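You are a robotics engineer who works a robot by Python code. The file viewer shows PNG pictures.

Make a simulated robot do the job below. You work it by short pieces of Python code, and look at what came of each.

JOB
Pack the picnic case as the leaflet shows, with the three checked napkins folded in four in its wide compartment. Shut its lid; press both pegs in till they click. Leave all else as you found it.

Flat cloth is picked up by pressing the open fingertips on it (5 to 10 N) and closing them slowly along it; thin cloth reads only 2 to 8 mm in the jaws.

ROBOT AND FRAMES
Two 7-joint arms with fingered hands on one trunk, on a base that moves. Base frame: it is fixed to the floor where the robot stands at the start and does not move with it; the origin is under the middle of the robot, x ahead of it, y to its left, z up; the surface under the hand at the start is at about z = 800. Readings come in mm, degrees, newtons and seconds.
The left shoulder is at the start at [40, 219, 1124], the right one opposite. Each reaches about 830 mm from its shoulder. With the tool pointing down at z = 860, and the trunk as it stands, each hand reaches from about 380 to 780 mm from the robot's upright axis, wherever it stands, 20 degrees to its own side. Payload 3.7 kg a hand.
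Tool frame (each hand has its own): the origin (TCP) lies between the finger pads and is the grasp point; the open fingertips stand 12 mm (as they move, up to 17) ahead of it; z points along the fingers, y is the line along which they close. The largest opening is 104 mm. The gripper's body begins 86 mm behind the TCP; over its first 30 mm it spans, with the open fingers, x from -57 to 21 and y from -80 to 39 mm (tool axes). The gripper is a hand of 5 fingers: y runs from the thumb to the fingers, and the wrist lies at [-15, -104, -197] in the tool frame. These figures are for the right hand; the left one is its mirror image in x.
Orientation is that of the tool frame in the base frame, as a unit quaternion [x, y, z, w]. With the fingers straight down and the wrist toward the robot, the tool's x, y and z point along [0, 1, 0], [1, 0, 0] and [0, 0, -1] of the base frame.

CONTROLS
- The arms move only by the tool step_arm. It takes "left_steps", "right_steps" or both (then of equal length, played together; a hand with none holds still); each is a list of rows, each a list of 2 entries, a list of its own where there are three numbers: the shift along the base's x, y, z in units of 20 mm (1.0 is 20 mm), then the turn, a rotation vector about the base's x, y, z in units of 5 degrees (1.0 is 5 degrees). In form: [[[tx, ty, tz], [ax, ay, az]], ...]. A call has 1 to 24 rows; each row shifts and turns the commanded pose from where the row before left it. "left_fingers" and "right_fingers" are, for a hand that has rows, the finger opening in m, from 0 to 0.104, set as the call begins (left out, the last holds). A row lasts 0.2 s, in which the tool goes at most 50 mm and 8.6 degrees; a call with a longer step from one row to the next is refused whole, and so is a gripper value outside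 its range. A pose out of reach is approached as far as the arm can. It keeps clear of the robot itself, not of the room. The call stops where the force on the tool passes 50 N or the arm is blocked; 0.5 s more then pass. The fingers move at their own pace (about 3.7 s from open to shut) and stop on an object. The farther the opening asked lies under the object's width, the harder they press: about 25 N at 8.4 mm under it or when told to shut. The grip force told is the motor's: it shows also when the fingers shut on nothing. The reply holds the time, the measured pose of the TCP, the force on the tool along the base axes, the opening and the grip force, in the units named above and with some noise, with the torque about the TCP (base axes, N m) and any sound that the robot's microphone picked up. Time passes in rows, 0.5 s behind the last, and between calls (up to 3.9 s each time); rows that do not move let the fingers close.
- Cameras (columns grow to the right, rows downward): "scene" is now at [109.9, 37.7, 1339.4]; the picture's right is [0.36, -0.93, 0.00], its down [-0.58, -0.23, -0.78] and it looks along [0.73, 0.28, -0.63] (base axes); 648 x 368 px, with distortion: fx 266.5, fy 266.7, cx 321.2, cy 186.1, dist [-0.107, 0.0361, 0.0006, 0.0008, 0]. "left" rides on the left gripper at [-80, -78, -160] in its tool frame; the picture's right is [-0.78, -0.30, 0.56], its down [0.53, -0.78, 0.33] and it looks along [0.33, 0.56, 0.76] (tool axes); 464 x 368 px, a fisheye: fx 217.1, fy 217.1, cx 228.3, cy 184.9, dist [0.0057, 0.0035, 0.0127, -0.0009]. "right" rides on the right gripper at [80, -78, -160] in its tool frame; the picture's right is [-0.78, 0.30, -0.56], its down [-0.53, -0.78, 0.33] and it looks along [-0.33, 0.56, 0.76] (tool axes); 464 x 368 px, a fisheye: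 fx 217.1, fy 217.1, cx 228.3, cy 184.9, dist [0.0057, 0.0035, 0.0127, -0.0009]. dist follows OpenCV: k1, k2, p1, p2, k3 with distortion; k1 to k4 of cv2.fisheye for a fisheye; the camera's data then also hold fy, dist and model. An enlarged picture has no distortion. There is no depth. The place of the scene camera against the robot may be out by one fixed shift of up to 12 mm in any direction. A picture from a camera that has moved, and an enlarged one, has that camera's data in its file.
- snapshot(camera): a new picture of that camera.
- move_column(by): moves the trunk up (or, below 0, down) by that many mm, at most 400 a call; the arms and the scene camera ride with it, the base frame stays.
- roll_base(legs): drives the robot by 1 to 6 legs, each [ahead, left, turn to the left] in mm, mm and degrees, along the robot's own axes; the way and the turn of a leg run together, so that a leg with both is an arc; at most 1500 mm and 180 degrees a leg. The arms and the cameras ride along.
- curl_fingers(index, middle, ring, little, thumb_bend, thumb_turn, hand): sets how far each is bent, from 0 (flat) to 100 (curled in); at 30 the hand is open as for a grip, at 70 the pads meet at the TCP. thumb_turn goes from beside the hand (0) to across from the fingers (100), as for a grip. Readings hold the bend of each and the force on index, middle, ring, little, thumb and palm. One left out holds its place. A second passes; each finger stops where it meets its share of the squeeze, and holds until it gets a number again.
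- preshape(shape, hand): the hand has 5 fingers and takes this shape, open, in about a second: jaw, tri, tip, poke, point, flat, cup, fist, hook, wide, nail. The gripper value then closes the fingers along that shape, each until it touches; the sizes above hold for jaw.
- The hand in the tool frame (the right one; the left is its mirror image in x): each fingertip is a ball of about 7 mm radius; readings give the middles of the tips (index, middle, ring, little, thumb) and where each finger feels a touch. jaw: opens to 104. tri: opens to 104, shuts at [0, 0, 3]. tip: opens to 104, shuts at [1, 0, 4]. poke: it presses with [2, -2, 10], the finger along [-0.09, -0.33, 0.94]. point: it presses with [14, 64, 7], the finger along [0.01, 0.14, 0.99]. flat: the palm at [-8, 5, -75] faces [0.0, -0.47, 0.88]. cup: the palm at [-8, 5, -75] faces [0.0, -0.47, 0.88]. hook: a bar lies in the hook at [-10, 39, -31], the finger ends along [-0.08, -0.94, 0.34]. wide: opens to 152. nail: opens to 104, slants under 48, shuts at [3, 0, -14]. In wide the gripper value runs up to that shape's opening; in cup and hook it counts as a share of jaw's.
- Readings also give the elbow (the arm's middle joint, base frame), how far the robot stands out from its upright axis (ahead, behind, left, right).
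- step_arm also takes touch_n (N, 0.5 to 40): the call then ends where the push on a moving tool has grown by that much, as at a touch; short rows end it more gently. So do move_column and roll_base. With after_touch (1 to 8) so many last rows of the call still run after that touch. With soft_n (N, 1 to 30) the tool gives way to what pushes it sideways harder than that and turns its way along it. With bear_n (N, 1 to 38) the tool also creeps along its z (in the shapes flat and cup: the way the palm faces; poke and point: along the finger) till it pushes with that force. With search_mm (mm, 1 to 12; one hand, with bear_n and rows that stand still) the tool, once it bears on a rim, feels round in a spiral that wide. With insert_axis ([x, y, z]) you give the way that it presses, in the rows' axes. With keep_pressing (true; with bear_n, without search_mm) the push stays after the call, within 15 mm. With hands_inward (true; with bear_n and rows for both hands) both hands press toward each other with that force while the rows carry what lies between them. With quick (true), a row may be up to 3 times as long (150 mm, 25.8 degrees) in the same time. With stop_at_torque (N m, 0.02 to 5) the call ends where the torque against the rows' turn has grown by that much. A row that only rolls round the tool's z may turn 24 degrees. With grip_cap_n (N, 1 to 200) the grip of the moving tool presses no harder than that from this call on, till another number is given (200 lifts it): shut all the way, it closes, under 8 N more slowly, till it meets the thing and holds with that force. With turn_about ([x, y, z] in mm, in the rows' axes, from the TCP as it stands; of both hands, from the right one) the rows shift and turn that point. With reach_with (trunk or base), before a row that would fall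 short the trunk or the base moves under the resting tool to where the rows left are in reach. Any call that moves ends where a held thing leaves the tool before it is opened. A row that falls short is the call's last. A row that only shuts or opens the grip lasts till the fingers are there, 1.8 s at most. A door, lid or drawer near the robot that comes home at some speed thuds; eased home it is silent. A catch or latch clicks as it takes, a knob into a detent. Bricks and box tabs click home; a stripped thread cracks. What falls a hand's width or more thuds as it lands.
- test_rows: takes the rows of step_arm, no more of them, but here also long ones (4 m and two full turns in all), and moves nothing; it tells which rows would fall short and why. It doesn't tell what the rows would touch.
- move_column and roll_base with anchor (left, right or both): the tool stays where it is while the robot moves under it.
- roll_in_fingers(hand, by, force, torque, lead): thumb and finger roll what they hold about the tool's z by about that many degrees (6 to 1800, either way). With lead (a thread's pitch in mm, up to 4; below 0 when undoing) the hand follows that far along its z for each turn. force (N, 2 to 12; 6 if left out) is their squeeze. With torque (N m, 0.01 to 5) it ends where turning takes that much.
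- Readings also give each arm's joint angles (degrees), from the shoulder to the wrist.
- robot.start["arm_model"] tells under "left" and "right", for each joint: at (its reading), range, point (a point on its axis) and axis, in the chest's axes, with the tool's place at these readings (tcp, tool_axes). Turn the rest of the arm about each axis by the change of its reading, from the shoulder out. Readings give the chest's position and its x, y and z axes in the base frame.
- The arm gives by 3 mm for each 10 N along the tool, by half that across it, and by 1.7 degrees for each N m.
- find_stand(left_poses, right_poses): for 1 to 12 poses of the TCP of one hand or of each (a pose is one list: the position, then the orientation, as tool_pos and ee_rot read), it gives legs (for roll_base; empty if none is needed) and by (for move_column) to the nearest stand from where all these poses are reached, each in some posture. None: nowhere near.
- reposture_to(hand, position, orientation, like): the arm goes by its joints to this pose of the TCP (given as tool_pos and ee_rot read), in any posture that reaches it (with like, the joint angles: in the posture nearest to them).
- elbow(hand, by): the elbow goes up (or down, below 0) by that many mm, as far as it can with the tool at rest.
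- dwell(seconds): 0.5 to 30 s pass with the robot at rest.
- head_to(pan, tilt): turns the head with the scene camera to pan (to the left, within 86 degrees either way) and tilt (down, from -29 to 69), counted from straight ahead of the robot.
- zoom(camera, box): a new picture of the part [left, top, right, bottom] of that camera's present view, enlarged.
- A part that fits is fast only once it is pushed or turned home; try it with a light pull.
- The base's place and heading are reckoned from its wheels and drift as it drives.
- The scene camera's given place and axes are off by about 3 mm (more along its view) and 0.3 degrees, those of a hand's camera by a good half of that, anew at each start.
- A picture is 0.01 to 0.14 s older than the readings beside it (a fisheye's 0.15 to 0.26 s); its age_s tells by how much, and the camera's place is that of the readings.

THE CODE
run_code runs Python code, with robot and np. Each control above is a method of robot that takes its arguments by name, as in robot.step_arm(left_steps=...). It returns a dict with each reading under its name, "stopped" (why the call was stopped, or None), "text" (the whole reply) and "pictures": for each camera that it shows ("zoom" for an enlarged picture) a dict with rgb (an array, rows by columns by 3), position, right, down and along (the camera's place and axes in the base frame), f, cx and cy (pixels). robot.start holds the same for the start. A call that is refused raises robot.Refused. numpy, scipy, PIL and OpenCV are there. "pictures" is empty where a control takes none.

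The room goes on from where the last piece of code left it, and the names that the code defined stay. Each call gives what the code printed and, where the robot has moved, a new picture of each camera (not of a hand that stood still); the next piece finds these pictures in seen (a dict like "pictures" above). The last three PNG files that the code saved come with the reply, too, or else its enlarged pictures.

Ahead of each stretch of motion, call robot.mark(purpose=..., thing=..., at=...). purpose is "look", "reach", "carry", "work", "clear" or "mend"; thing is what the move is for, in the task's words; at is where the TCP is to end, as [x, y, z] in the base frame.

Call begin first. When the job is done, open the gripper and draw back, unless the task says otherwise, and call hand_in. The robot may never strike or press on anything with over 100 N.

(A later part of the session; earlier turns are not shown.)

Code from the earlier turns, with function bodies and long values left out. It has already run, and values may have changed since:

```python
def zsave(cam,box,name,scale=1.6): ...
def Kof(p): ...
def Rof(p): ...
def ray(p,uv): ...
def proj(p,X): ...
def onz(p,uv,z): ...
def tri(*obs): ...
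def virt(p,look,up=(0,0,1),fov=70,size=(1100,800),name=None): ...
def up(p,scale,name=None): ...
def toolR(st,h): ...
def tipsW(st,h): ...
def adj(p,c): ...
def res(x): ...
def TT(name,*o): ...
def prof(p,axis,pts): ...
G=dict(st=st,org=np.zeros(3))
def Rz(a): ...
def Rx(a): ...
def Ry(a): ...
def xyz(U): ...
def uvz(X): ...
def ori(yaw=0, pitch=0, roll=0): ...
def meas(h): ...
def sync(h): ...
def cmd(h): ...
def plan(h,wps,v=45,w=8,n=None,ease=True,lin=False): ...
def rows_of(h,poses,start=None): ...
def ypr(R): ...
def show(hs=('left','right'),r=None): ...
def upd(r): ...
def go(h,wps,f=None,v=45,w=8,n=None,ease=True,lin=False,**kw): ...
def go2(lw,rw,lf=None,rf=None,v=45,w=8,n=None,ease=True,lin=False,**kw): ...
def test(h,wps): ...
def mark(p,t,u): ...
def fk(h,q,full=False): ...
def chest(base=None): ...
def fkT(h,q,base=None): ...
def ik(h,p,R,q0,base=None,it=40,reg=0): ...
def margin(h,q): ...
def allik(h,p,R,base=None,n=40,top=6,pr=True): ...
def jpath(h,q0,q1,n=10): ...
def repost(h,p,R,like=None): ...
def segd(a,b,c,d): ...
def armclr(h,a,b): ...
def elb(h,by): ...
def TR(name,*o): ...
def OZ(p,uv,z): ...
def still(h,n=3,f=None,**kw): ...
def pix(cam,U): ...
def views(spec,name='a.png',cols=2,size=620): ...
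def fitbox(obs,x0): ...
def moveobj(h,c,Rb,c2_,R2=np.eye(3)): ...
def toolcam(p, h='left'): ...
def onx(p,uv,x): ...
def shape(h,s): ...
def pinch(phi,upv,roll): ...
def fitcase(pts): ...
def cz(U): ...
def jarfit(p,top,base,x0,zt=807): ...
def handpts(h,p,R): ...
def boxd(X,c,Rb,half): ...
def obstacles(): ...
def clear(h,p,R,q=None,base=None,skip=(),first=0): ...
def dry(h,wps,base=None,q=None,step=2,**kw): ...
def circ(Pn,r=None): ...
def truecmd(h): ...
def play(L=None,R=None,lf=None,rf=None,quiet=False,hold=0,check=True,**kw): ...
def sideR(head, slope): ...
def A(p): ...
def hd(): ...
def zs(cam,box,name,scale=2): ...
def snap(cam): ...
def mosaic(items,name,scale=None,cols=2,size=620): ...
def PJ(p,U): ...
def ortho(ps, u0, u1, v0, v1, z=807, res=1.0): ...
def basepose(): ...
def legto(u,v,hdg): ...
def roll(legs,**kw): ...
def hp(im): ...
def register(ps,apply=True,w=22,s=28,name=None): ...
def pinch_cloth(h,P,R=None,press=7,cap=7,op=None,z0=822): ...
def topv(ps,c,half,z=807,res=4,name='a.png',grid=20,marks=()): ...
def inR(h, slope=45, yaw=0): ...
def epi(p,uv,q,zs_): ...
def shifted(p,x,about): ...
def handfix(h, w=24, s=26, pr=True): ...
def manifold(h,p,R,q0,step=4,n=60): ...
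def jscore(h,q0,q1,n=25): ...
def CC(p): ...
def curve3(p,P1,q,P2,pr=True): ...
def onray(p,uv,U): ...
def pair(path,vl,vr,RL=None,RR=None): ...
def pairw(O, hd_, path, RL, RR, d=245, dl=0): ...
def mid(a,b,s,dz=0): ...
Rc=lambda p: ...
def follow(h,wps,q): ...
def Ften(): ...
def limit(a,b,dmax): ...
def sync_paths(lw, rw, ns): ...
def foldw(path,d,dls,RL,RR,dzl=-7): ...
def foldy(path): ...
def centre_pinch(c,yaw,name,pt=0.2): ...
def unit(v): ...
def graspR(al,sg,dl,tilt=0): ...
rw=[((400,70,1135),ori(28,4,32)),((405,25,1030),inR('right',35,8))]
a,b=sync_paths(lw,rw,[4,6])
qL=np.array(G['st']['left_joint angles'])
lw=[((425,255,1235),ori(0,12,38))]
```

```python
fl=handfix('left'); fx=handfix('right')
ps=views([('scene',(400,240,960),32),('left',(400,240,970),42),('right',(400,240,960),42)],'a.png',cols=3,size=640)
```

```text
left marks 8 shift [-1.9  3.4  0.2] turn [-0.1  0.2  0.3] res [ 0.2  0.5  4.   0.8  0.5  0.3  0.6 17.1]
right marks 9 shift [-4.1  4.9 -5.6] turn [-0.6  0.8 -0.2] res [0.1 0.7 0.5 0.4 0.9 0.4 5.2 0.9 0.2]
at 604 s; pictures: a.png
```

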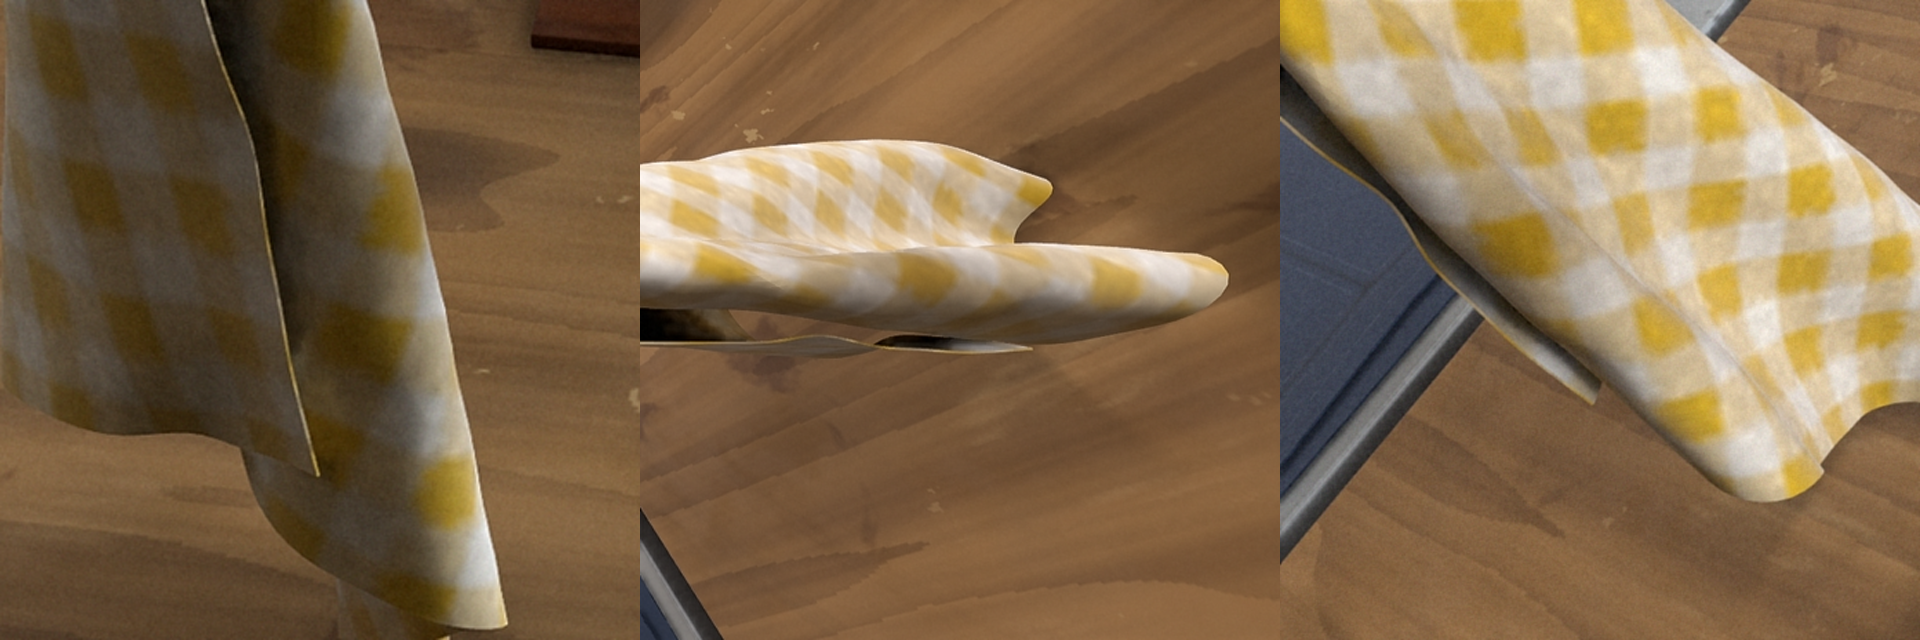

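```python
pl_=shifted(ps[1],*fl); pr_=shifted(ps[2],*fx)
C2=TR('C2',(ps[0],(318,476)),(pl_,(1032,349)),(pr_,(1594,405)))
TR('C2 s+r',(ps[0],(318,476)),(pr_,(1594,405)))
e1=curve3(pr_,[(1555,378),(1515,345),(1440,277),(1395,203),(1340,165),(1285,120)],ps[0],[(318,476),(300,400),(283,330),(268,250),(255,160),(240,100),(215,35),(205,0)])
e2=curve3(ps[0],[(280,463),(240,447),(205,435),(150,433),(100,433),(50,415),(5,390)],pl_,[(1032,349),(1020,345),(1000,340),(975,336),(930,337),(880,343)])
TR('lobe',(ps[0],(505,625)),(pl_,(1226,280)))
TR('lobe',(ps[0],(505,625)),(pr_,(1790,498)))
TR('sq',(ps[0],(445,490)),(pl_,(1120,280)),(pr_,(1690,415)))
TR('sq2',(ps[0],(395,205)),(pl_,(930,275)),(pr_,(1520,243)))
```

```text
C2 [365.8 235.5 950. ] [0.7 0.8 0.3]
C2 s+r [365.3 234.8 950.3] [0.2 0.2]
   (1555, 378) [365.8 236.3 964.3] 0.0 
   (1515, 345) [367.3 238.2 978.3] 0.0 
   (1440, 277) [ 371.   241.3 1004. ] 0.1 
   (1395, 203) [ 378.9  244.8 1022.5] 0.1 
   (1340, 165) [ 379.1  247.  1036.7] 0.1 
   (1285, 120) [ 380.6  250.4 1050.7] 0.1 
   (280, 463) [375.1 245.6 942.7] 0.0 
   (240, 447) [380.9 255.6 940.1] 0.1 
   (205, 435) [384.5 264.2 938.8] 0.1 
   (150, 433) [389.5 277.5 932.1] 0.9 end
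   (100, 433) [391.3 285.4 926.4] 5.7 end
   (50, 415) [391.3 290.8 928. ] 11.2 end
   (5, 390) [390.1 294.1 933.6] 16.6 end
lobe [368.7 199.6 908. ] [1.6 1.6]
lobe [369.4 198.3 906.7] [0.1 0.1]
sq [373.6 209.7 942.4] [1.  1.5 0.8]
sq2 [ 383.4  218.7 1007.1] [0.6 0.9 0.7]
at 604 s; pictures: none, as the robot has not moved
```

```python
E1=unit([.1,.11,.99]); E2=unit([15,20.6,-10]); E2=unit(E2-(E2@E1)*E1)
qR=np.array(G['st']['right_joint angles']); qL=np.array(G['st']['left_joint angles'])
pl0,Rl0=cmd('left')
for dl,PL in ((0,(470,215,1245)),(15,(460,215,1245)),(0,(455,225,1260))):
    q,e,m_=follow('left',[(PL,Rz(dl)@Rl0)],qL); print('L',dl,e,m_,q.round())
    Pg=np.array(PL)+Rz(dl)@(C2+13*E1+13*E2-pl0)
    for sl,yw in ((0,-36),(-6,-36),(-6,-26),(-15,-26)):
        R=inR('right',sl,yw+dl); q,e,m_=follow('right',[(Pg-60*R[:,2],R),(Pg,R)],qR); pts=fkT('right',q)[2]
        print('   ',sl,yw,Pg.round(),e,m_,q.round(),'elb',pts[3].round(),'wr',pts[5].round(),clear('right',Pg-60*R[:,2],R,q),'ang',round(np.degrees(np.arccos(R[:,2]@Rz(dl)@E1))))
```

```text
L 0 0 24 [ 142.    6. -121.   72.   87.  -81.   39.]
    0 -36 [420. 207. 971.] 0 17 [ 33.  11. -61. 107. -39. -56. 155.] elb [ 115. -150.  866.] wr [219. 109. 956.] {'table': (59, 14)} ang 82
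    -6 -36 [420. 207. 971.] 0 20 [ 21.   3. -49. 104. -50. -42. 152.] elb [  60. -112.  833.] wr [221. 111. 935.] {} ang 76
    -6 -26 [420. 207. 971.] 0 24 [ 18.   4. -42. 104. -31. -28. 136.] elb [  51. -120.  830.] wr [240.  78. 935.] {'table': (57, 18)} ang 76
    -15 -26 [420. 207. 971.] 0 14 [  8.  -9. -28.  99. -20.  -9. 114.] elb [ -2. -50. 820.] wr [244.  86. 905.] {'table': (34, 10)} ang 67
L 15 0 20 [ 140.   -3. -124.   62.   91.  -92.   43.]
    0 -36 [413. 195. 971.] 0 24 [ 28.  16. -50. 109. -19. -34. 137.] elb [  92. -183.  859.] wr [245.  48. 956.] {} ang 82
    -6 -36 [413. 195. 971.] 0 26 [ 19.   9. -40. 106. -18. -24. 128.] elb [  51. -143.  832.] wr [246.  50. 935.] {'table': (56, 18)} ang 76
    -6 -26 [413. 195. 971.] 0 32 [ 23.  14. -40. 103.  13. -17. 106.] elb [  72. -170.  845.] wr [274.  24. 935.] {'case': (46, 10), 'table': (52, 17)} ang 76
    -15 -26 [413. 195. 971.] 0 34 [  66.   27. -102.   99.  118.   48.   48.] elb [ 202. -235. 1005.] wr [275.  31. 905.] {'case': (39, 18), 'table': (34, 10)} ang 67
L 0 0 23 [ 145.    8. -120.   75.   88.  -82.   38.]
    0 -36 [405. 217. 986.] 0 15 [ 37.  11. -66. 109. -38. -63. 156.] elb [ 133. -151.  880.] wr [204. 119. 971.] {'table': (53, 14)} ang 82
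    -6 -36 [405. 217. 986.] 0 16 [ 25.   6. -56. 107. -48. -50. 155.] elb [  83. -123.  844.] wr [206. 121. 950.] {} ang 76
    -6 -26 [405. 217. 986.] 0 21 [ 22.   7. -48. 108. -35. -35. 143.] elb [  68. -133.  838.] wr [225.  88. 950.] {} ang 76
    -15 -26 [405. 217. 986.] 0 15 [  8.  -8. -32. 103. -30. -13. 125.] elb [ -4. -53. 820.] wr [229.  95. 920.] {'table': (49, 10)} ang 67
at 604 s; pictures: none, as the robot has not moved
```

```python
dl=20; PL=np.array((455,222,1250.)); Pg=PL+Rz(dl)@(C2+13*E1+13*E2-pl0); Rr=inR('right',6,-8)
q,e,m_=follow('left',[(PL,Rz(dl)@Rl0)],qL); print('L',e,m_,q.round())
tg=Pg-np.array([-4,4,-5.5])-3.5*Rr[:,2]
q,e,m_=follow('right',[(tg-50*Rr[:,2],Rr),(tg,Rr)],qR); print('R',e,m_,q.round(),clear('right',tg-50*Rr[:,2],Rr,q)); print(Pg,tg)
mark('mend','yellow napkin: reach for its outer corner',tg)
go2([(PL,Rz(dl)@Rl0)],[(tg-55*Rr[:,2],Rr)],rf=20,v=14,w=4,hold=8)
fx=handfix('right')
ps=views([('scene',Pg-[0,20,0],32),('right',Pg-[0,15,0],55),('left',Pg-[0,15,0],36)],'a.png',cols=3,size=640)
```

```text
L 0 19 [ 140.   -4. -125.   58.   92.  -95.   44.]
R 0 30 [ 42.  27. -57. 108.   9. -28. 126.] {'case': (53, 18)}
[410.4 197.6 975.9] [413.9 190.1 981.8]
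L [ 455.2  224.4 1248.2] ypr [20.2 12.3 38.7] d [ 0.2  2.4 -1.8] F [-0.3  0.3  0.5] Tq [-0.09, 0.01, -0.06] op 0.0 grip 11.0 [0.1, 0.0, 0.1, 0.0, 0.0, 0.0] elb [ 154.  302. 1352.] q [137, -2, -119, 58, 85, -100, 44]
R [406.8 136.2 987.6] ypr [-8.5 -0.4 83.5] d [0.5 0.3 0.1] F [-0.7 -0.7  1.8] Tq [-0.26, 0.13, 0.05] op 19.8 grip 0.0 [0.0, 0.0, 0.0, 0.0, 0.0, 0.0] elb [ 117. -285.  935.] q [41, 37, -54, 114, 16, -25, 124]
right marks 6 shift [ -2.1  -0.5 -10.7] turn [0.  0.2 0.6] res [6.3 1.1 0.2 0.4 5.  4.5]
at 609 s; pictures: scene, right, left, a.png
```

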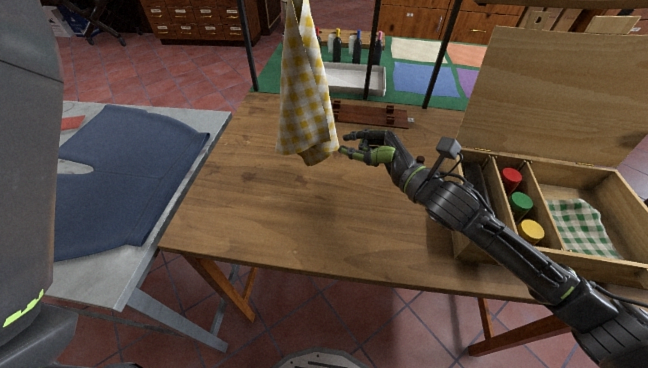

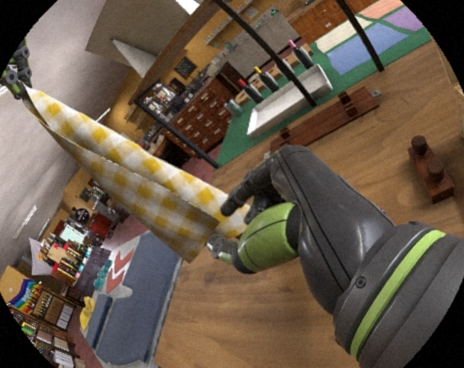

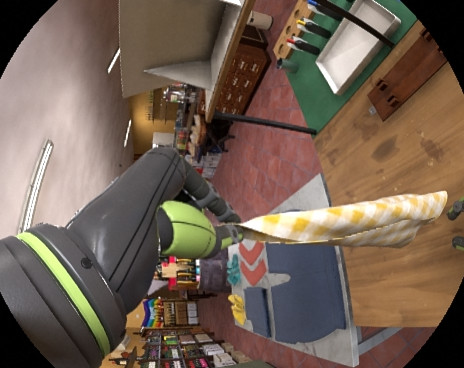

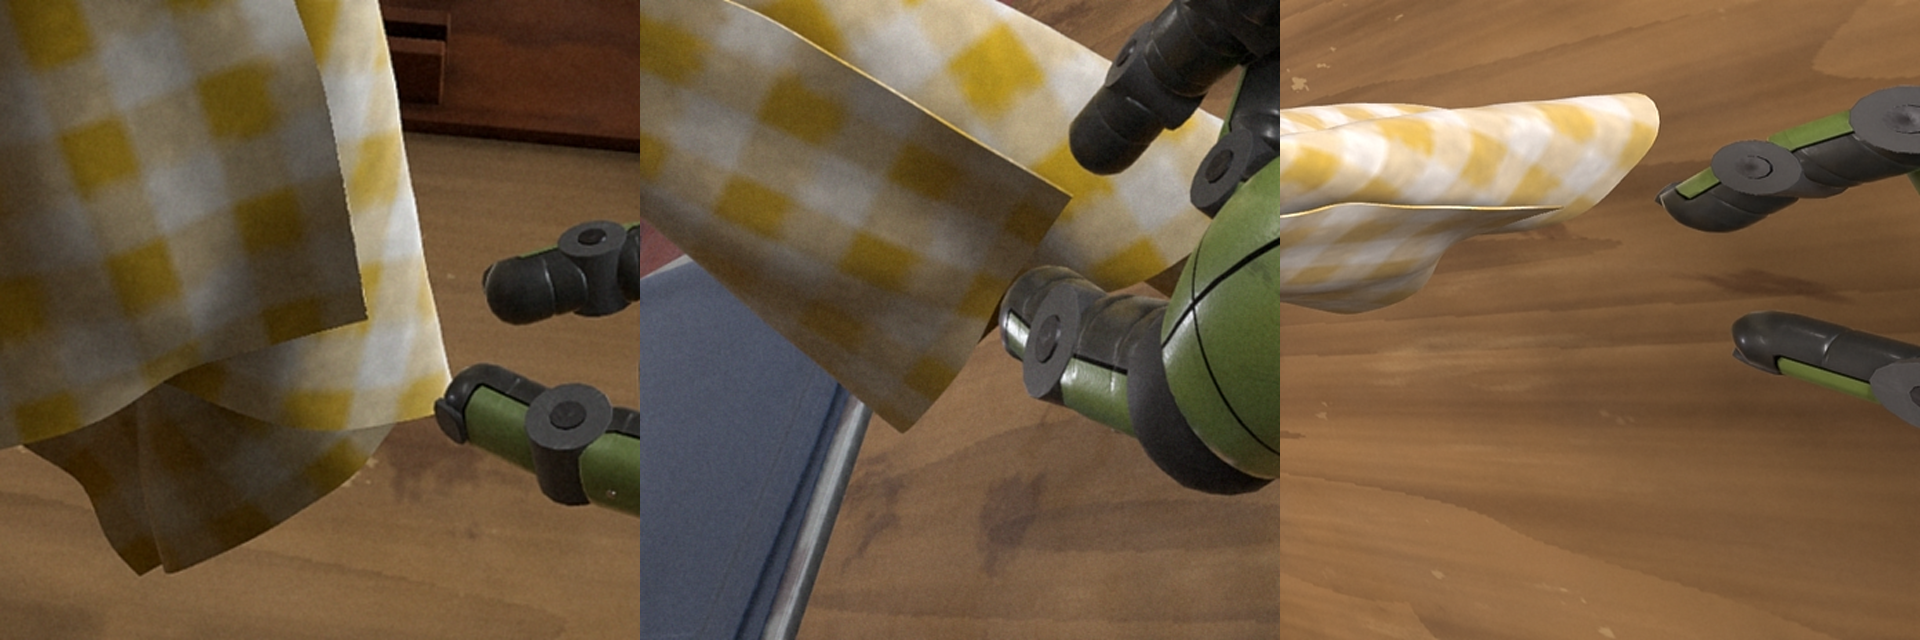

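```python
ps=views([('scene',Pg-[0,20,0],32),('right',Pg-[0,15,0],55),('left',Pg-[0,15,0],36)],'a.png',cols=3,size=640)
```

```text
at 609 s; pictures: a.png
```

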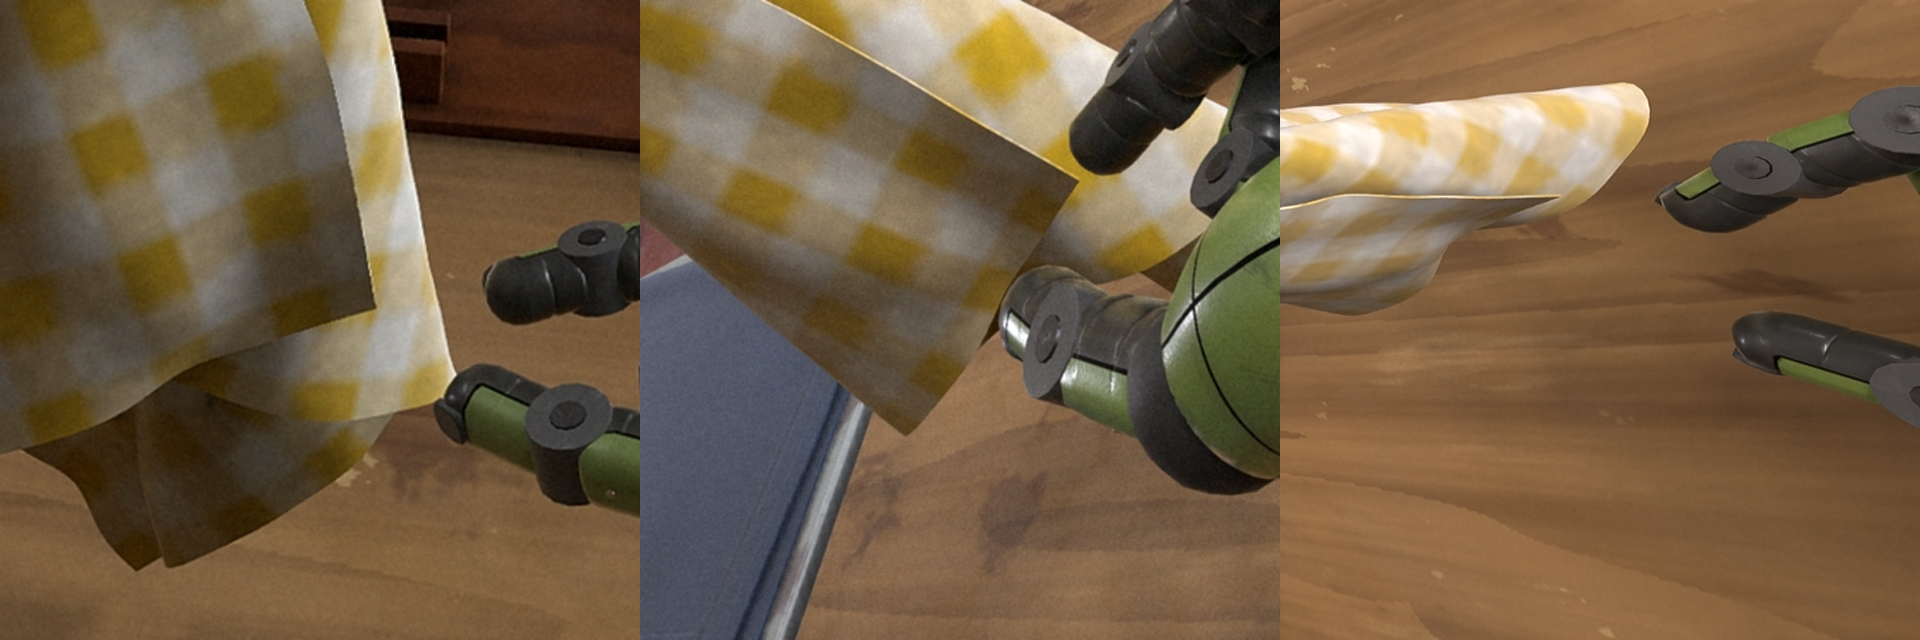

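```python
pl_=shifted(ps[2],np.r_[G['RT']@np.array([-2,2,2.]),0,0,0],np.array(G['st']['left_tool_pos']))
pr_=shifted(ps[1],np.r_[G['RT']@np.array([-3,2,-7.]),0,0,0],np.array(G['st']['right_tool_pos']))
I_=TR('idx',(ps[0],(516,291)),(pr_,(1102,142)),(pl_,(1690,203))); T_=TR('th',(ps[0],(476,396)),(pr_,(1037,305)),(pl_,(1762,340)))
C2=TR('C2',(ps[0],(376,307)),(pr_,(1079,180)),(pl_,(1560,197)))
S=TR('sq',(ps[0],(303,318)),(pr_,(1035,205)))
S2=TR('sq2',(ps[0],(278,210)),(pr_,(935,160)))
S3=TR('sq3',(ps[0],(155,265)),(pr_,(885,250)))
Lb=TR('lobe',(ps[0],(440,385)),(pl_,(1635,115)))
Lb2=TR('lobe sq',(ps[0],(378,160)),(pr_,(1000,60)),(pl_,(1487,150)))
mid_=(I_+T_)/2
for n,X in dict(C2=C2,S=S,S2=S2,S3=S3,Lb=Lb,Lb2=Lb2).items(): print(n,((X-mid_)@Rr).round(1))
```

```text
idx [423.1 141.3 979.3] [1.7 0.8 1.8]
th [388.3 145.6 981.3] [1.3 0.9 2. ]
C2 [433.1 169.8 963. ] [0.7 0.7 1.2]
sq [431.3 184.3 961.2] [1. 1.]
sq2 [431.3 189.9 986.9] [0.6 0.6]
sq3 [419.5 213.5 979.3] [0.6 0.6]
lobe [458.  156.8 921.6] [0.5 0.5]
lobe sq [448.7 170.8 989.2] [0.6 0.2 0.8]
C2 [-14.1  23.5  31.5]
S [-14.4  19.6  45.8]
S2 [11.7 18.9 48.6]
S3 [ 6.5  3.9 71. ]
Lb [-56.3  49.9  26.5]
Lb2 [12.3 38.8 32. ]
at 609 s; pictures: none, as the robot has not moved
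```

```python
p0=cmd('right')[0]
go('right',[(p0+Rr@np.array([-1,16,12.]),Rr),(p0+Rr@np.array([-1.5,18,28.]),Rr),(p0+Rr@np.array([-1.5,16,46.]),Rr)],v=9,hold=1)
Pg=mid_+Rr@np.array([-1.5,16,46.])
ps=views([('scene',Pg-[0,10,0],32),('right',Pg-[0,5,0],55),('left',Pg-[0,5,0],36)],'a.png',cols=3,size=640)
```

```text
R [428.8 179.7 981.2] ypr [-5.5  2.4 83.8] d [ 0.3  0.8 -0. ] F [-0.5 -0.5  2.1] Tq [-0.31, 0.15, 0.04] op 19.8 grip 0.2 [0.1, 0.0, 0.1, 0.0, 0.1, 0.1] elb [ 141. -242.  926.] q [43, 29, -57, 106, 13, -25, 124]
at 612 s; pictures: scene, right, a.png
```

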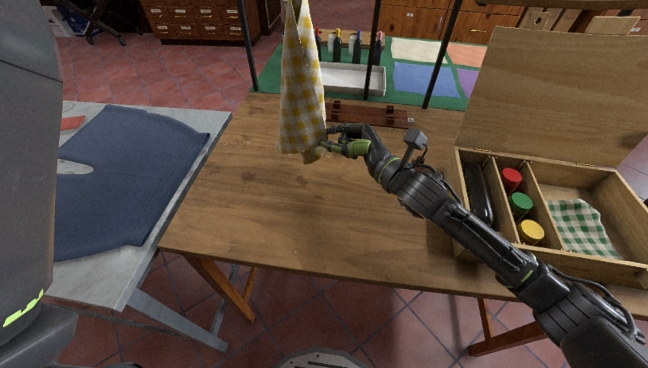

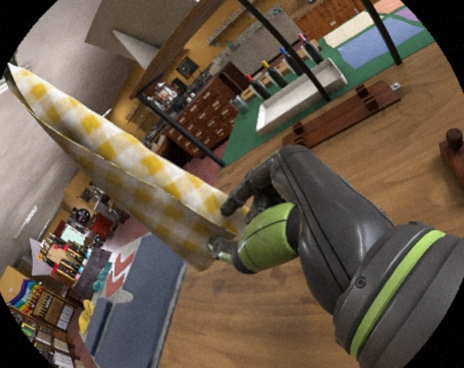

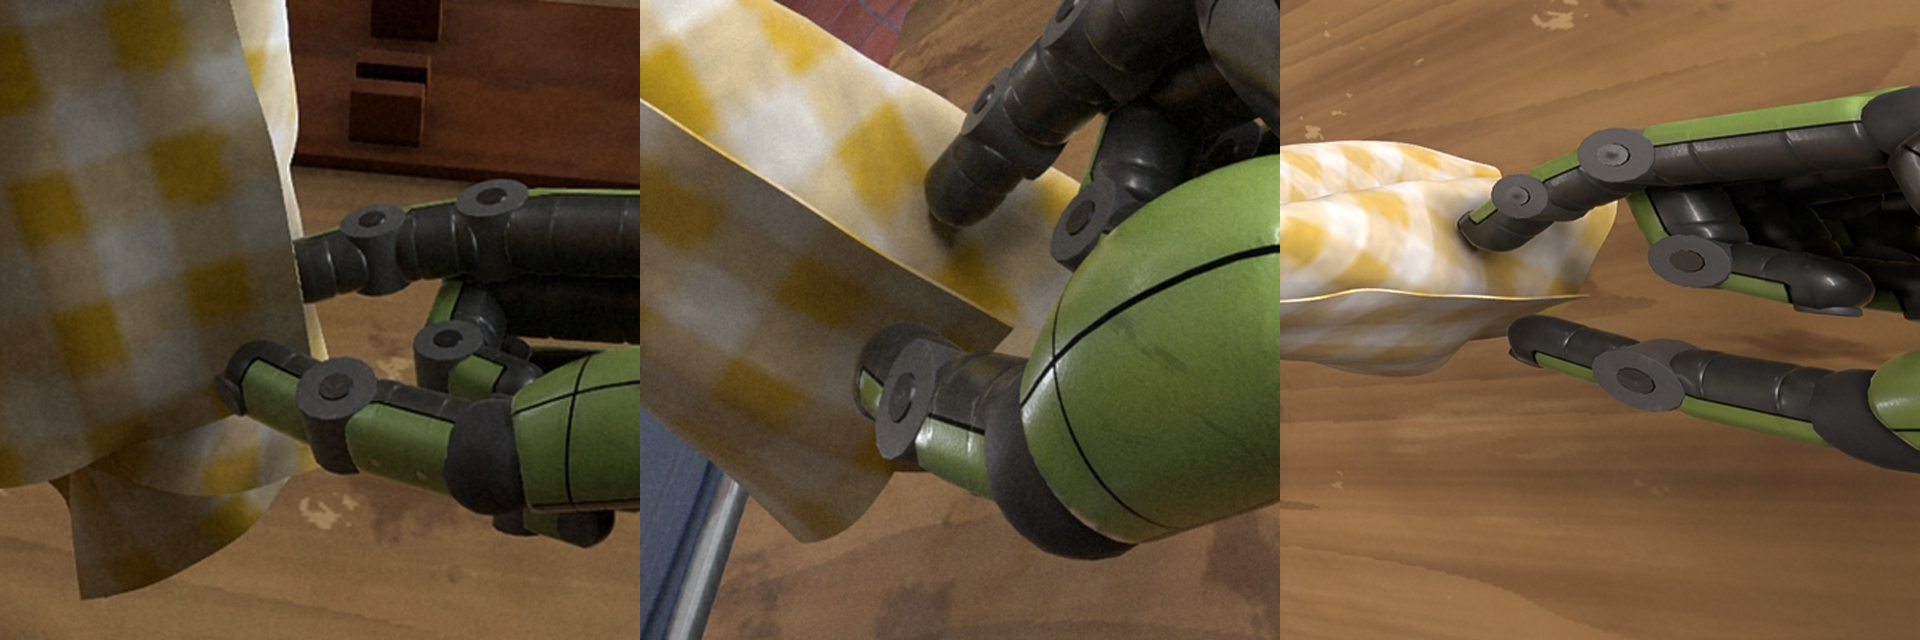

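```python
pl_=shifted(ps[2],np.r_[G['RT']@np.array([-2,2,2.]),0,0,0],np.array(G['st']['left_tool_pos']))
pr_=shifted(ps[1],np.r_[G['RT']@np.array([-3,2,-7.]),0,0,0],np.array(G['st']['right_tool_pos']))
I_=TR('idx',(pr_,(962,185)),(pl_,(1487,228))); T_=TR('th',(ps[0],(254,372)),(pr_,(895,365)),(pl_,(1535,338)))
C2=TR('C2',(pr_,(1013,327)),(pl_,(1588,296)))
S2=TR('sq2',(ps[0],(218,287)),(pr_,(830,295)))
e1=curve3(pr_,[(980,305),(940,282),(880,247)],ps[0],[(315,390),(305,330),(297,270),(288,200),(272,130)])
mid_=(I_+T_)/2
for X in [C2,S2]+list(e1): print(((X-mid_)@Rr).round(1))
```

```text
idx [445.9 185.2 972.2] [0.7 0.7]
th [410.4 188.4 973.9] [0.8 0.5 1.2]
C2 [421.4 178.  959.9] [0.8 0.8]
sq2 [420.6 196.6 985.2] [1.2 1.2]
   (980, 305) [422.  177.5 967.6] 0.0 
   (940, 282) [422.1 178.7 975.6] 0.0 
   (880, 247) [422.2 180.2 987.6] 0.0 
[-14.1  -5.4  -8.3]
[13.  -8.9  7.3]
[-6.6 -4.8 -9.5]
[ 1.6 -4.8 -9.1]
[13.6 -4.9 -8.9]
at 612 s; pictures: none, as the robot has not moved
```

```python
p0=cmd('right')[0]
go('right',[(p0+Rr@np.array([-1,-2,3.5]),Rr)],v=5,f=0,grip_cap_n=11,hold=5,ease=False,check=False)
ft=np.array(G['st']['right_fingertips']); print(ft[[0,4]],np.linalg.norm(ft[0]-ft[4]))
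lw=[((455,285,1190),ori(20,6,-5)),((445,305,1100),inR('left',45,18)),((435,268,1022),inR('left',18,8))]
rw=[((430,92,1030),inR('right',40,-4)),((430,55,1150),ori(0,6,10)),((425,110,1235),ori(0,12,-22))]
a,b=sync_paths(lw,rw,[5,6,6]); print([round(np.linalg.norm(x[0]-y[0])) for x,y in zip(a,b)])
dry('right',rw,step=2); print(follow('right',rw,np.array(G['st']['right_joint angles']))); test('right',rw); test('left',lw)
```

```text
R [427.2 183.1 979.8] ypr [-5.5  2.4 83.8] d [ 0.3  0.6 -0.1] F [-1.  -0.8  2.2] Tq [-0.32, 0.15, 0.0] op 0.0 grip 11.0 [0.0, 0.0, 0.1, 0.0, 0.1, 0.0] elb [ 140. -239.  923.] q [43, 28, -56, 106, 12, -25, 124]
[[ 0.4  4.   4.4]
 [-0.1 -7.5  4.2]] 11.512601791080936
[270, 263, 259, 257, 254, 249, 244, 241, 242, 246, 253, 258, 262, 263, 264, 264, 265, 265]
[427. 171. 983.] e 0 m 37 {'case': (58, 18)}
[ 429.  123. 1003.] e 0 m 33 {}
[ 430.   92. 1031.] e 0 m 34 {}
[ 430.   71. 1072.] e 0 m 36 {}
[ 430.   58. 1123.] e 0 m 40 {}
[ 430.   58. 1168.] e 0 m 28 {}
[ 427.   83. 1209.] e 0 m 20 {}
[ 425.  110. 1235.] e 0 m 16 {}
(array([128.6,   3.4, -90.7,  72.5,  73.3, -98.7,  52.8]), 0, 16)
right right hand would fall short: row 3 (row 3: the arm would meet the other arm; short by 74.0 mm and 23.0 degrees; the last pose is in reach with the trunk moved by 100.0 mm; with reach_with the robot looks for a place from which the rows are in reach)
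right fingertips at the last pose, as now bent (base frame): [[357.0, 264.0, 1232.0], [336.0, 267.0, 1283.0], [336.0, 254.0, 1295.0], [337.0, 245.0, 1305.0], [347.0, 258.0, 1230.0]]
left every row is in reach
left fingertips at the last pose, as now bent (base frame): [[309.0, 414.0, 1021.0], [273.0, 466.0, 1030.0], [265.0, 474.0, 1017.0], [261.0, 482.0, 1007.0], [298.0, 409.0, 1017.0]]
at 614 s; pictures: scene, right
```

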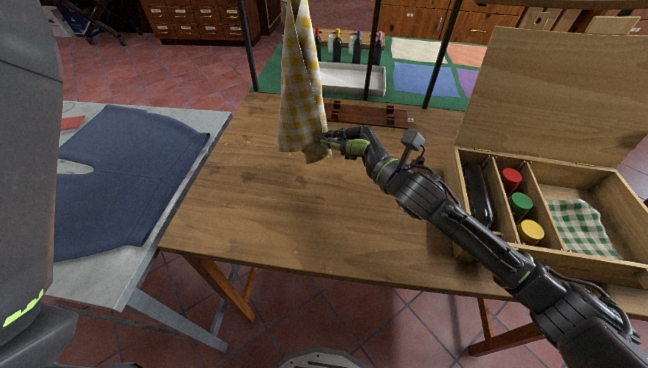

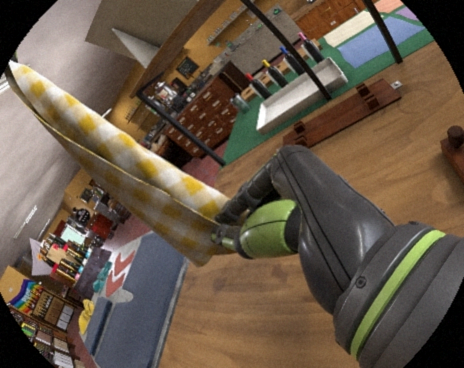

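```python
mark('mend','yellow napkin: unroll it between both hands',rw[1][0])
a,b=sync_paths(lw[:2],rw[:2],[6,7]); play(a,b,hold=3)
ps=views([('scene',(435,180,1000),110),('right',(435,200,1000),115),('left',(440,280,1090),90)],'a.png',cols=3,size=640)
```

```text
L [ 445.3  307.4 1097.5] ypr [ 18.5  -0.5 -44.6] d [ 0.3  2.4 -2.5] F [0.1 0.4 0.2] Tq [-0.01, 0.06, -0.05] op 0.0 grip 10.9 [0.0, 0.0, 0.1, 0.0, 0.0, 0.0] elb [  75.  605. 1205.] q [120, 62, -109, 108, 82, -43, 88]
R [ 430.6   55.1 1149.9] ypr [0.3 5.9 9.7] d [ 0.6  0.1 -0.1] F [-0.8 -0.4 -0.6] Tq [0.05, -0.17, 0.02] op 0.0 grip 11.3 [0.0, 0.0, 0.0, 0.0, 0.0, 0.0] elb [ 197. -249. 1240.] q [113, 31, -82, 97, 75, -83, 71]
at 618 s; pictures: scene, right, left, a.png
```

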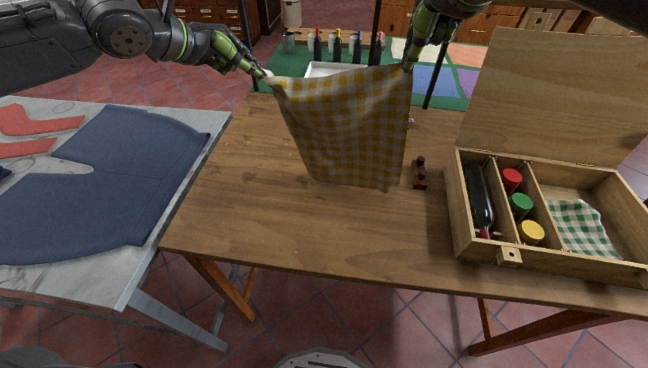

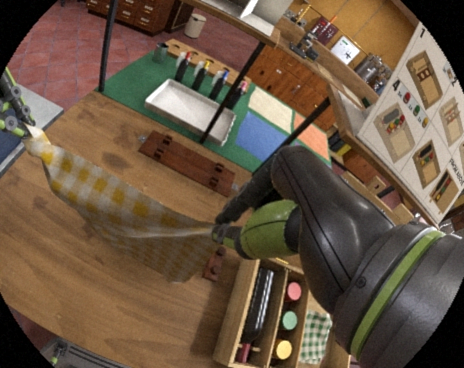

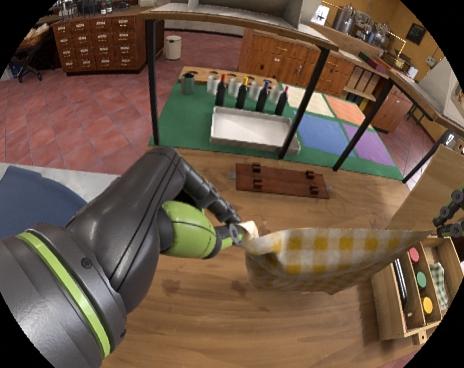

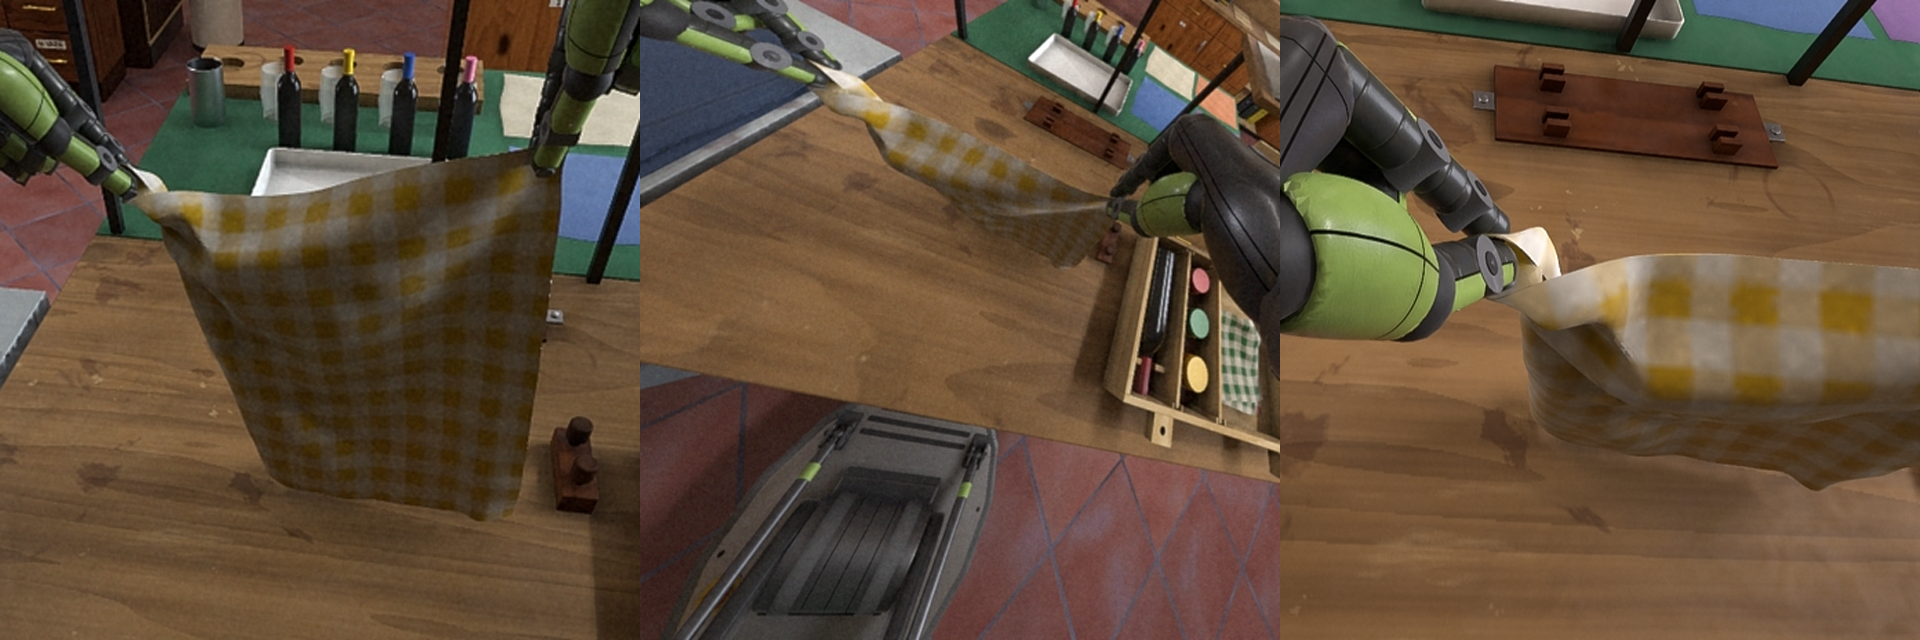

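```python
mark('mend','yellow napkin: untwist its left corner',(432,250,1005))
lw2=[((438,280,1040),inR('left',24,10)),((432,232,995),inR('left',10,4))]
rw2=[((427,85,1205),ori(0,10,-10)),((425,112,1235),ori(0,12,-24))]
a,b=sync_paths(lw2,rw2,[5,5]); print([round(np.linalg.norm(x[0]-y[0])) for x,y in zip(a,b)])
play(a,b,quiet=True)
play([cmd('left')]*3,None,lf=24,quiet=True)
go('left',[((432,262,998),inR('left',10,4))],v=12,hold=10)
ps=views([('scene',(430,170,1030),110),('left',(430,170,1000),115),('right',(430,170,1000),90)],'a.png',cols=3,size=640)
```

```text
[254, 252, 252, 253, 255, 257, 260, 262, 265, 268, 268]
L [432.4 264.3 996. ] ypr [  5.9  -2.  -79.5] d [ 0.4  2.3 -2. ] F [ 0.7 -0.1 -0.6] Tq [-0.08, -0.03, -0.08] op 25.6 grip 0.1 [0.0, 0.0, 0.0, 0.1, 0.0, 0.0] elb [  63.  605. 1029.] q [50, 62, -58, 102, 130, -16, 24]
at 625 s; pictures: scene, right, left, a.png
```

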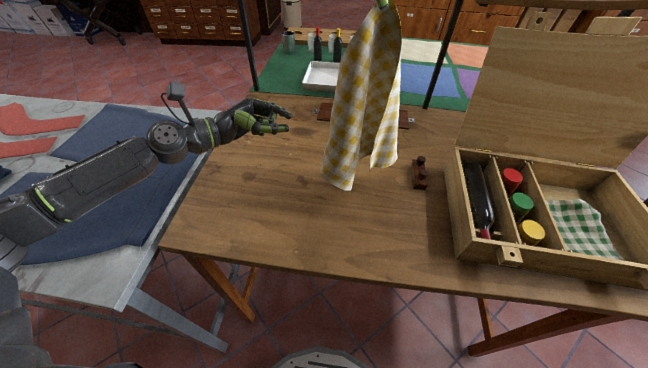

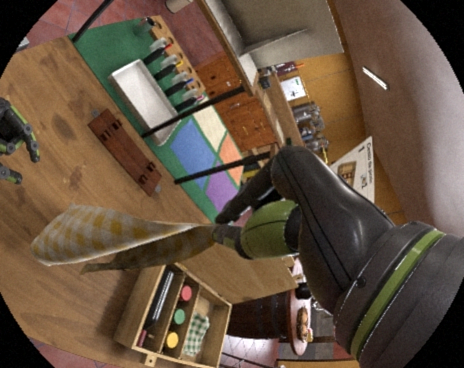

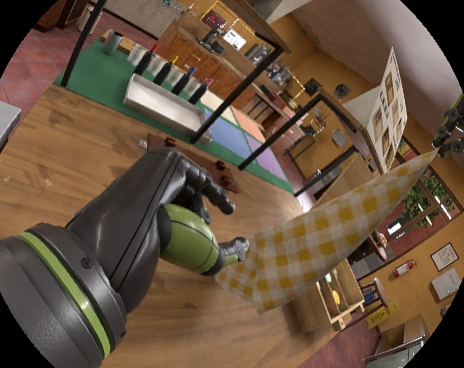

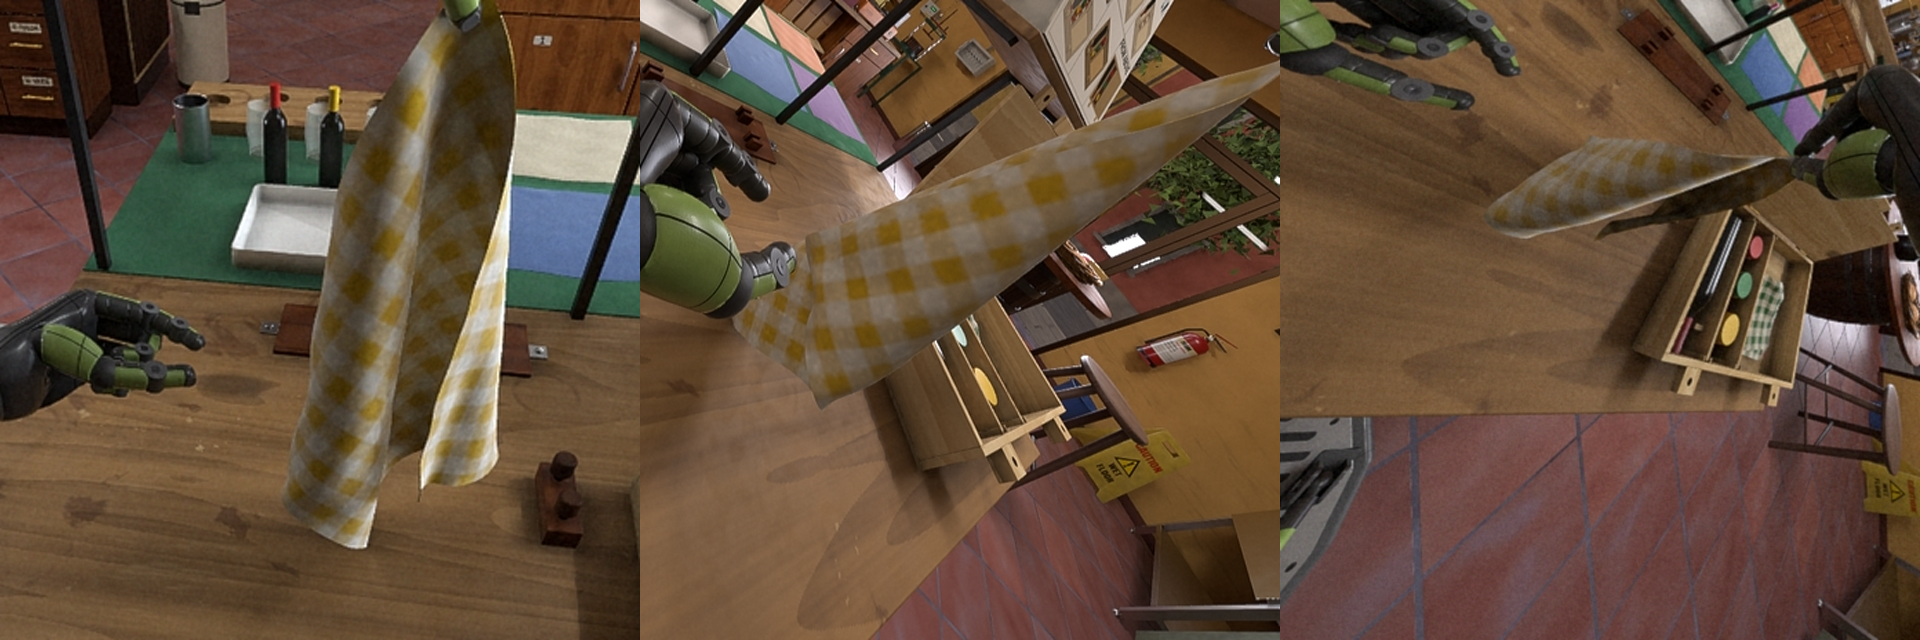

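```python
fl=handfix('left'); fx=handfix('right')
ps=views([('scene',(430,170,970),45),('left',(440,170,970),60),('right',(430,170,960),45)],'a.png',cols=3,size=640)
```

```text
left marks 4 shift [-1.6 -0.3  1.5] turn [-0.4  0.   0.2] res [ 0.2  0.2 10.4  9.2]
right marks 13 shift [-1.1 -0.7 -7.2] turn [-0.2  0.  -0.7] res [ 0.1  0.4  1.3  1.4 18.6  1.4  0.5  0.3  0.5  1.5  3.5  0.1  9.8]
at 628 s; pictures: a.png
```

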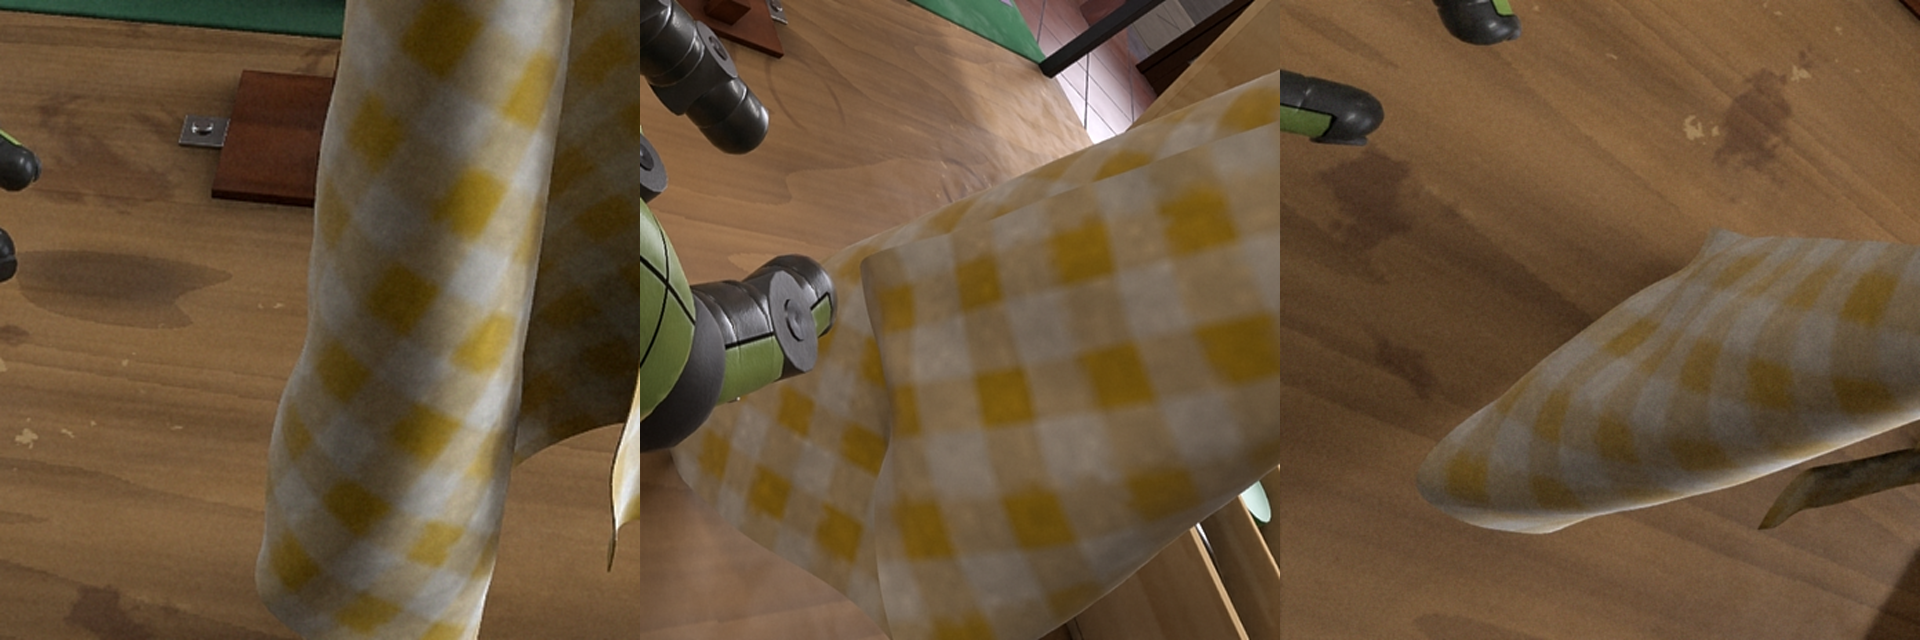

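```python
pl_=shifted(ps[1],np.r_[G['RT']@np.array([-3.5,0,4.]),0,0,0],np.array(G['st']['left_tool_pos'])); pr_=shifted(ps[2],*fx)
K=TR('K',(pl_,(863,263)),(pr_,(1716,230)))
e1=curve3(pl_,[(900,248),(950,233),(1020,208),(1100,178),(1200,148)],pr_,[(1716,230),(1745,238),(1800,238),(1850,240),(1920,244),(2050,255)])
e2=curve3(pl_,[(868,300),(880,350),(890,420),(880,480),(872,540)],pr_,[(1716,230),(1700,255),(1660,285),(1600,325),(1540,365),(1480,410),(1430,455),(1417,490)])
T_=TR('lthumb',(pl_,(797,290)),(pr_,(1352,113)),(ps[0],(-12,255)))
print(meas('left')[0]+meas('left')[1]@np.array(G['st']['left_fingertips'][4]))
print(PJ(ps[0],K))
```

```text
K [449.8 172.6 958.2] [1.8 1.8]
   (900, 248) [445.2 175.7 973.4] 0.8 end
   (950, 233) [439.1 179.2 991.5] 0.3 end
   (1020, 208) [ 437.8  171.9 1009.3] 0.0 
   (1100, 178) [ 434.3  170.4 1031.3] 0.0 
   (1200, 148) [ 427.4  172.4 1056.2] 0.0 
   (868, 300) [438.6 170.2 953.8] 0.0 
   (880, 350) [423.5 172.6 953.7] 0.1 
   (890, 420) [404.9 176.2 952. ] 0.0 
   (880, 480) [392.5 177.7 944. ] 0.0 
   (872, 540) [380.5 178.4 936.4] 0.0 
lthumb [ 410.3  262.1 1000.3] [1.1 1.7 1.1]
[412.7 261.  994.9]
[320.3 311.9]
at 628 s; pictures: none, as the robot has not moved
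```

```python
pr0,Rr0=cmd('right'); qR=np.array(G['st']['right_joint angles']); qL=np.array(G['st']['left_joint angles'])
E1=unit([-.22,0,.97]); E2=unit([-.98,.1,-.15]); E2=unit(E2-(E2@E1)*E1)
dl=75; PR=np.array((460,148,1250.))
print(follow('right',[(PR,Rz(dl)@Rr0)],qR))
Pg=PR+Rz(dl)@(K+13*E1+13*E2-pr0); print(Pg,Rz(dl)@E1,Rz(dl)@E2)
Rl=inR('left',3,-16); print(np.degrees(np.arccos(Rl[:,2]@Rz(dl)@E1)))
tg=Pg-np.array([-3.5,2,2.5])-3.5*Rl[:,2]
print(follow('left',[(tg-55*Rl[:,2],Rl),(tg,Rl)],qL))
mark('mend','yellow napkin: reach for its left corner again',tg)
go2([(tg-55*Rl[:,2],Rl)],[(PR,Rz(dl)@Rr0)],v=14,w=5,hold=8)
```

```text
(array([112.1,  15.5, -68.5,  65.6,  98.3, -69.8, -28.5]), 0, 17)
[402.6 173.  983. ] [-0.1 -0.2  1. ] [-0.3 -0.9 -0.2]
80.22322274606317
(array([ 44.3,  43.7, -49.7,  90.4, 138.5, -36.1,   9. ]), 0, 22)
L [422.4 229.1 982. ] ypr [-10.7  -5.3 -86.2] d [ 0.2  1.9 -1.6] F [ 1.1  0.  -0.7] Tq [-0.11, -0.03, -0.16] op 25.6 grip 0.0 [0.0, 0.0, 0.1, 0.0, 0.0, 0.0] elb [101. 553. 973.] q [45, 46, -46, 84, 142, -45, 6]
R [ 460.8  147.4 1249.4] ypr [ 75.4  11.8 -24.3] d [ 0.8 -0.6 -0.6] F [-0.9 -0.7  0.1] Tq [0.02, -0.11, -0.03] op 0.0 grip 11.2 [0.0, 0.0, 0.0, 0.0, 0.0, 0.1] elb [ 221. -173. 1250.] q [112, 16, -68, 66, 98, -70, -29]
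at 634 s; pictures: scene, right, left
```

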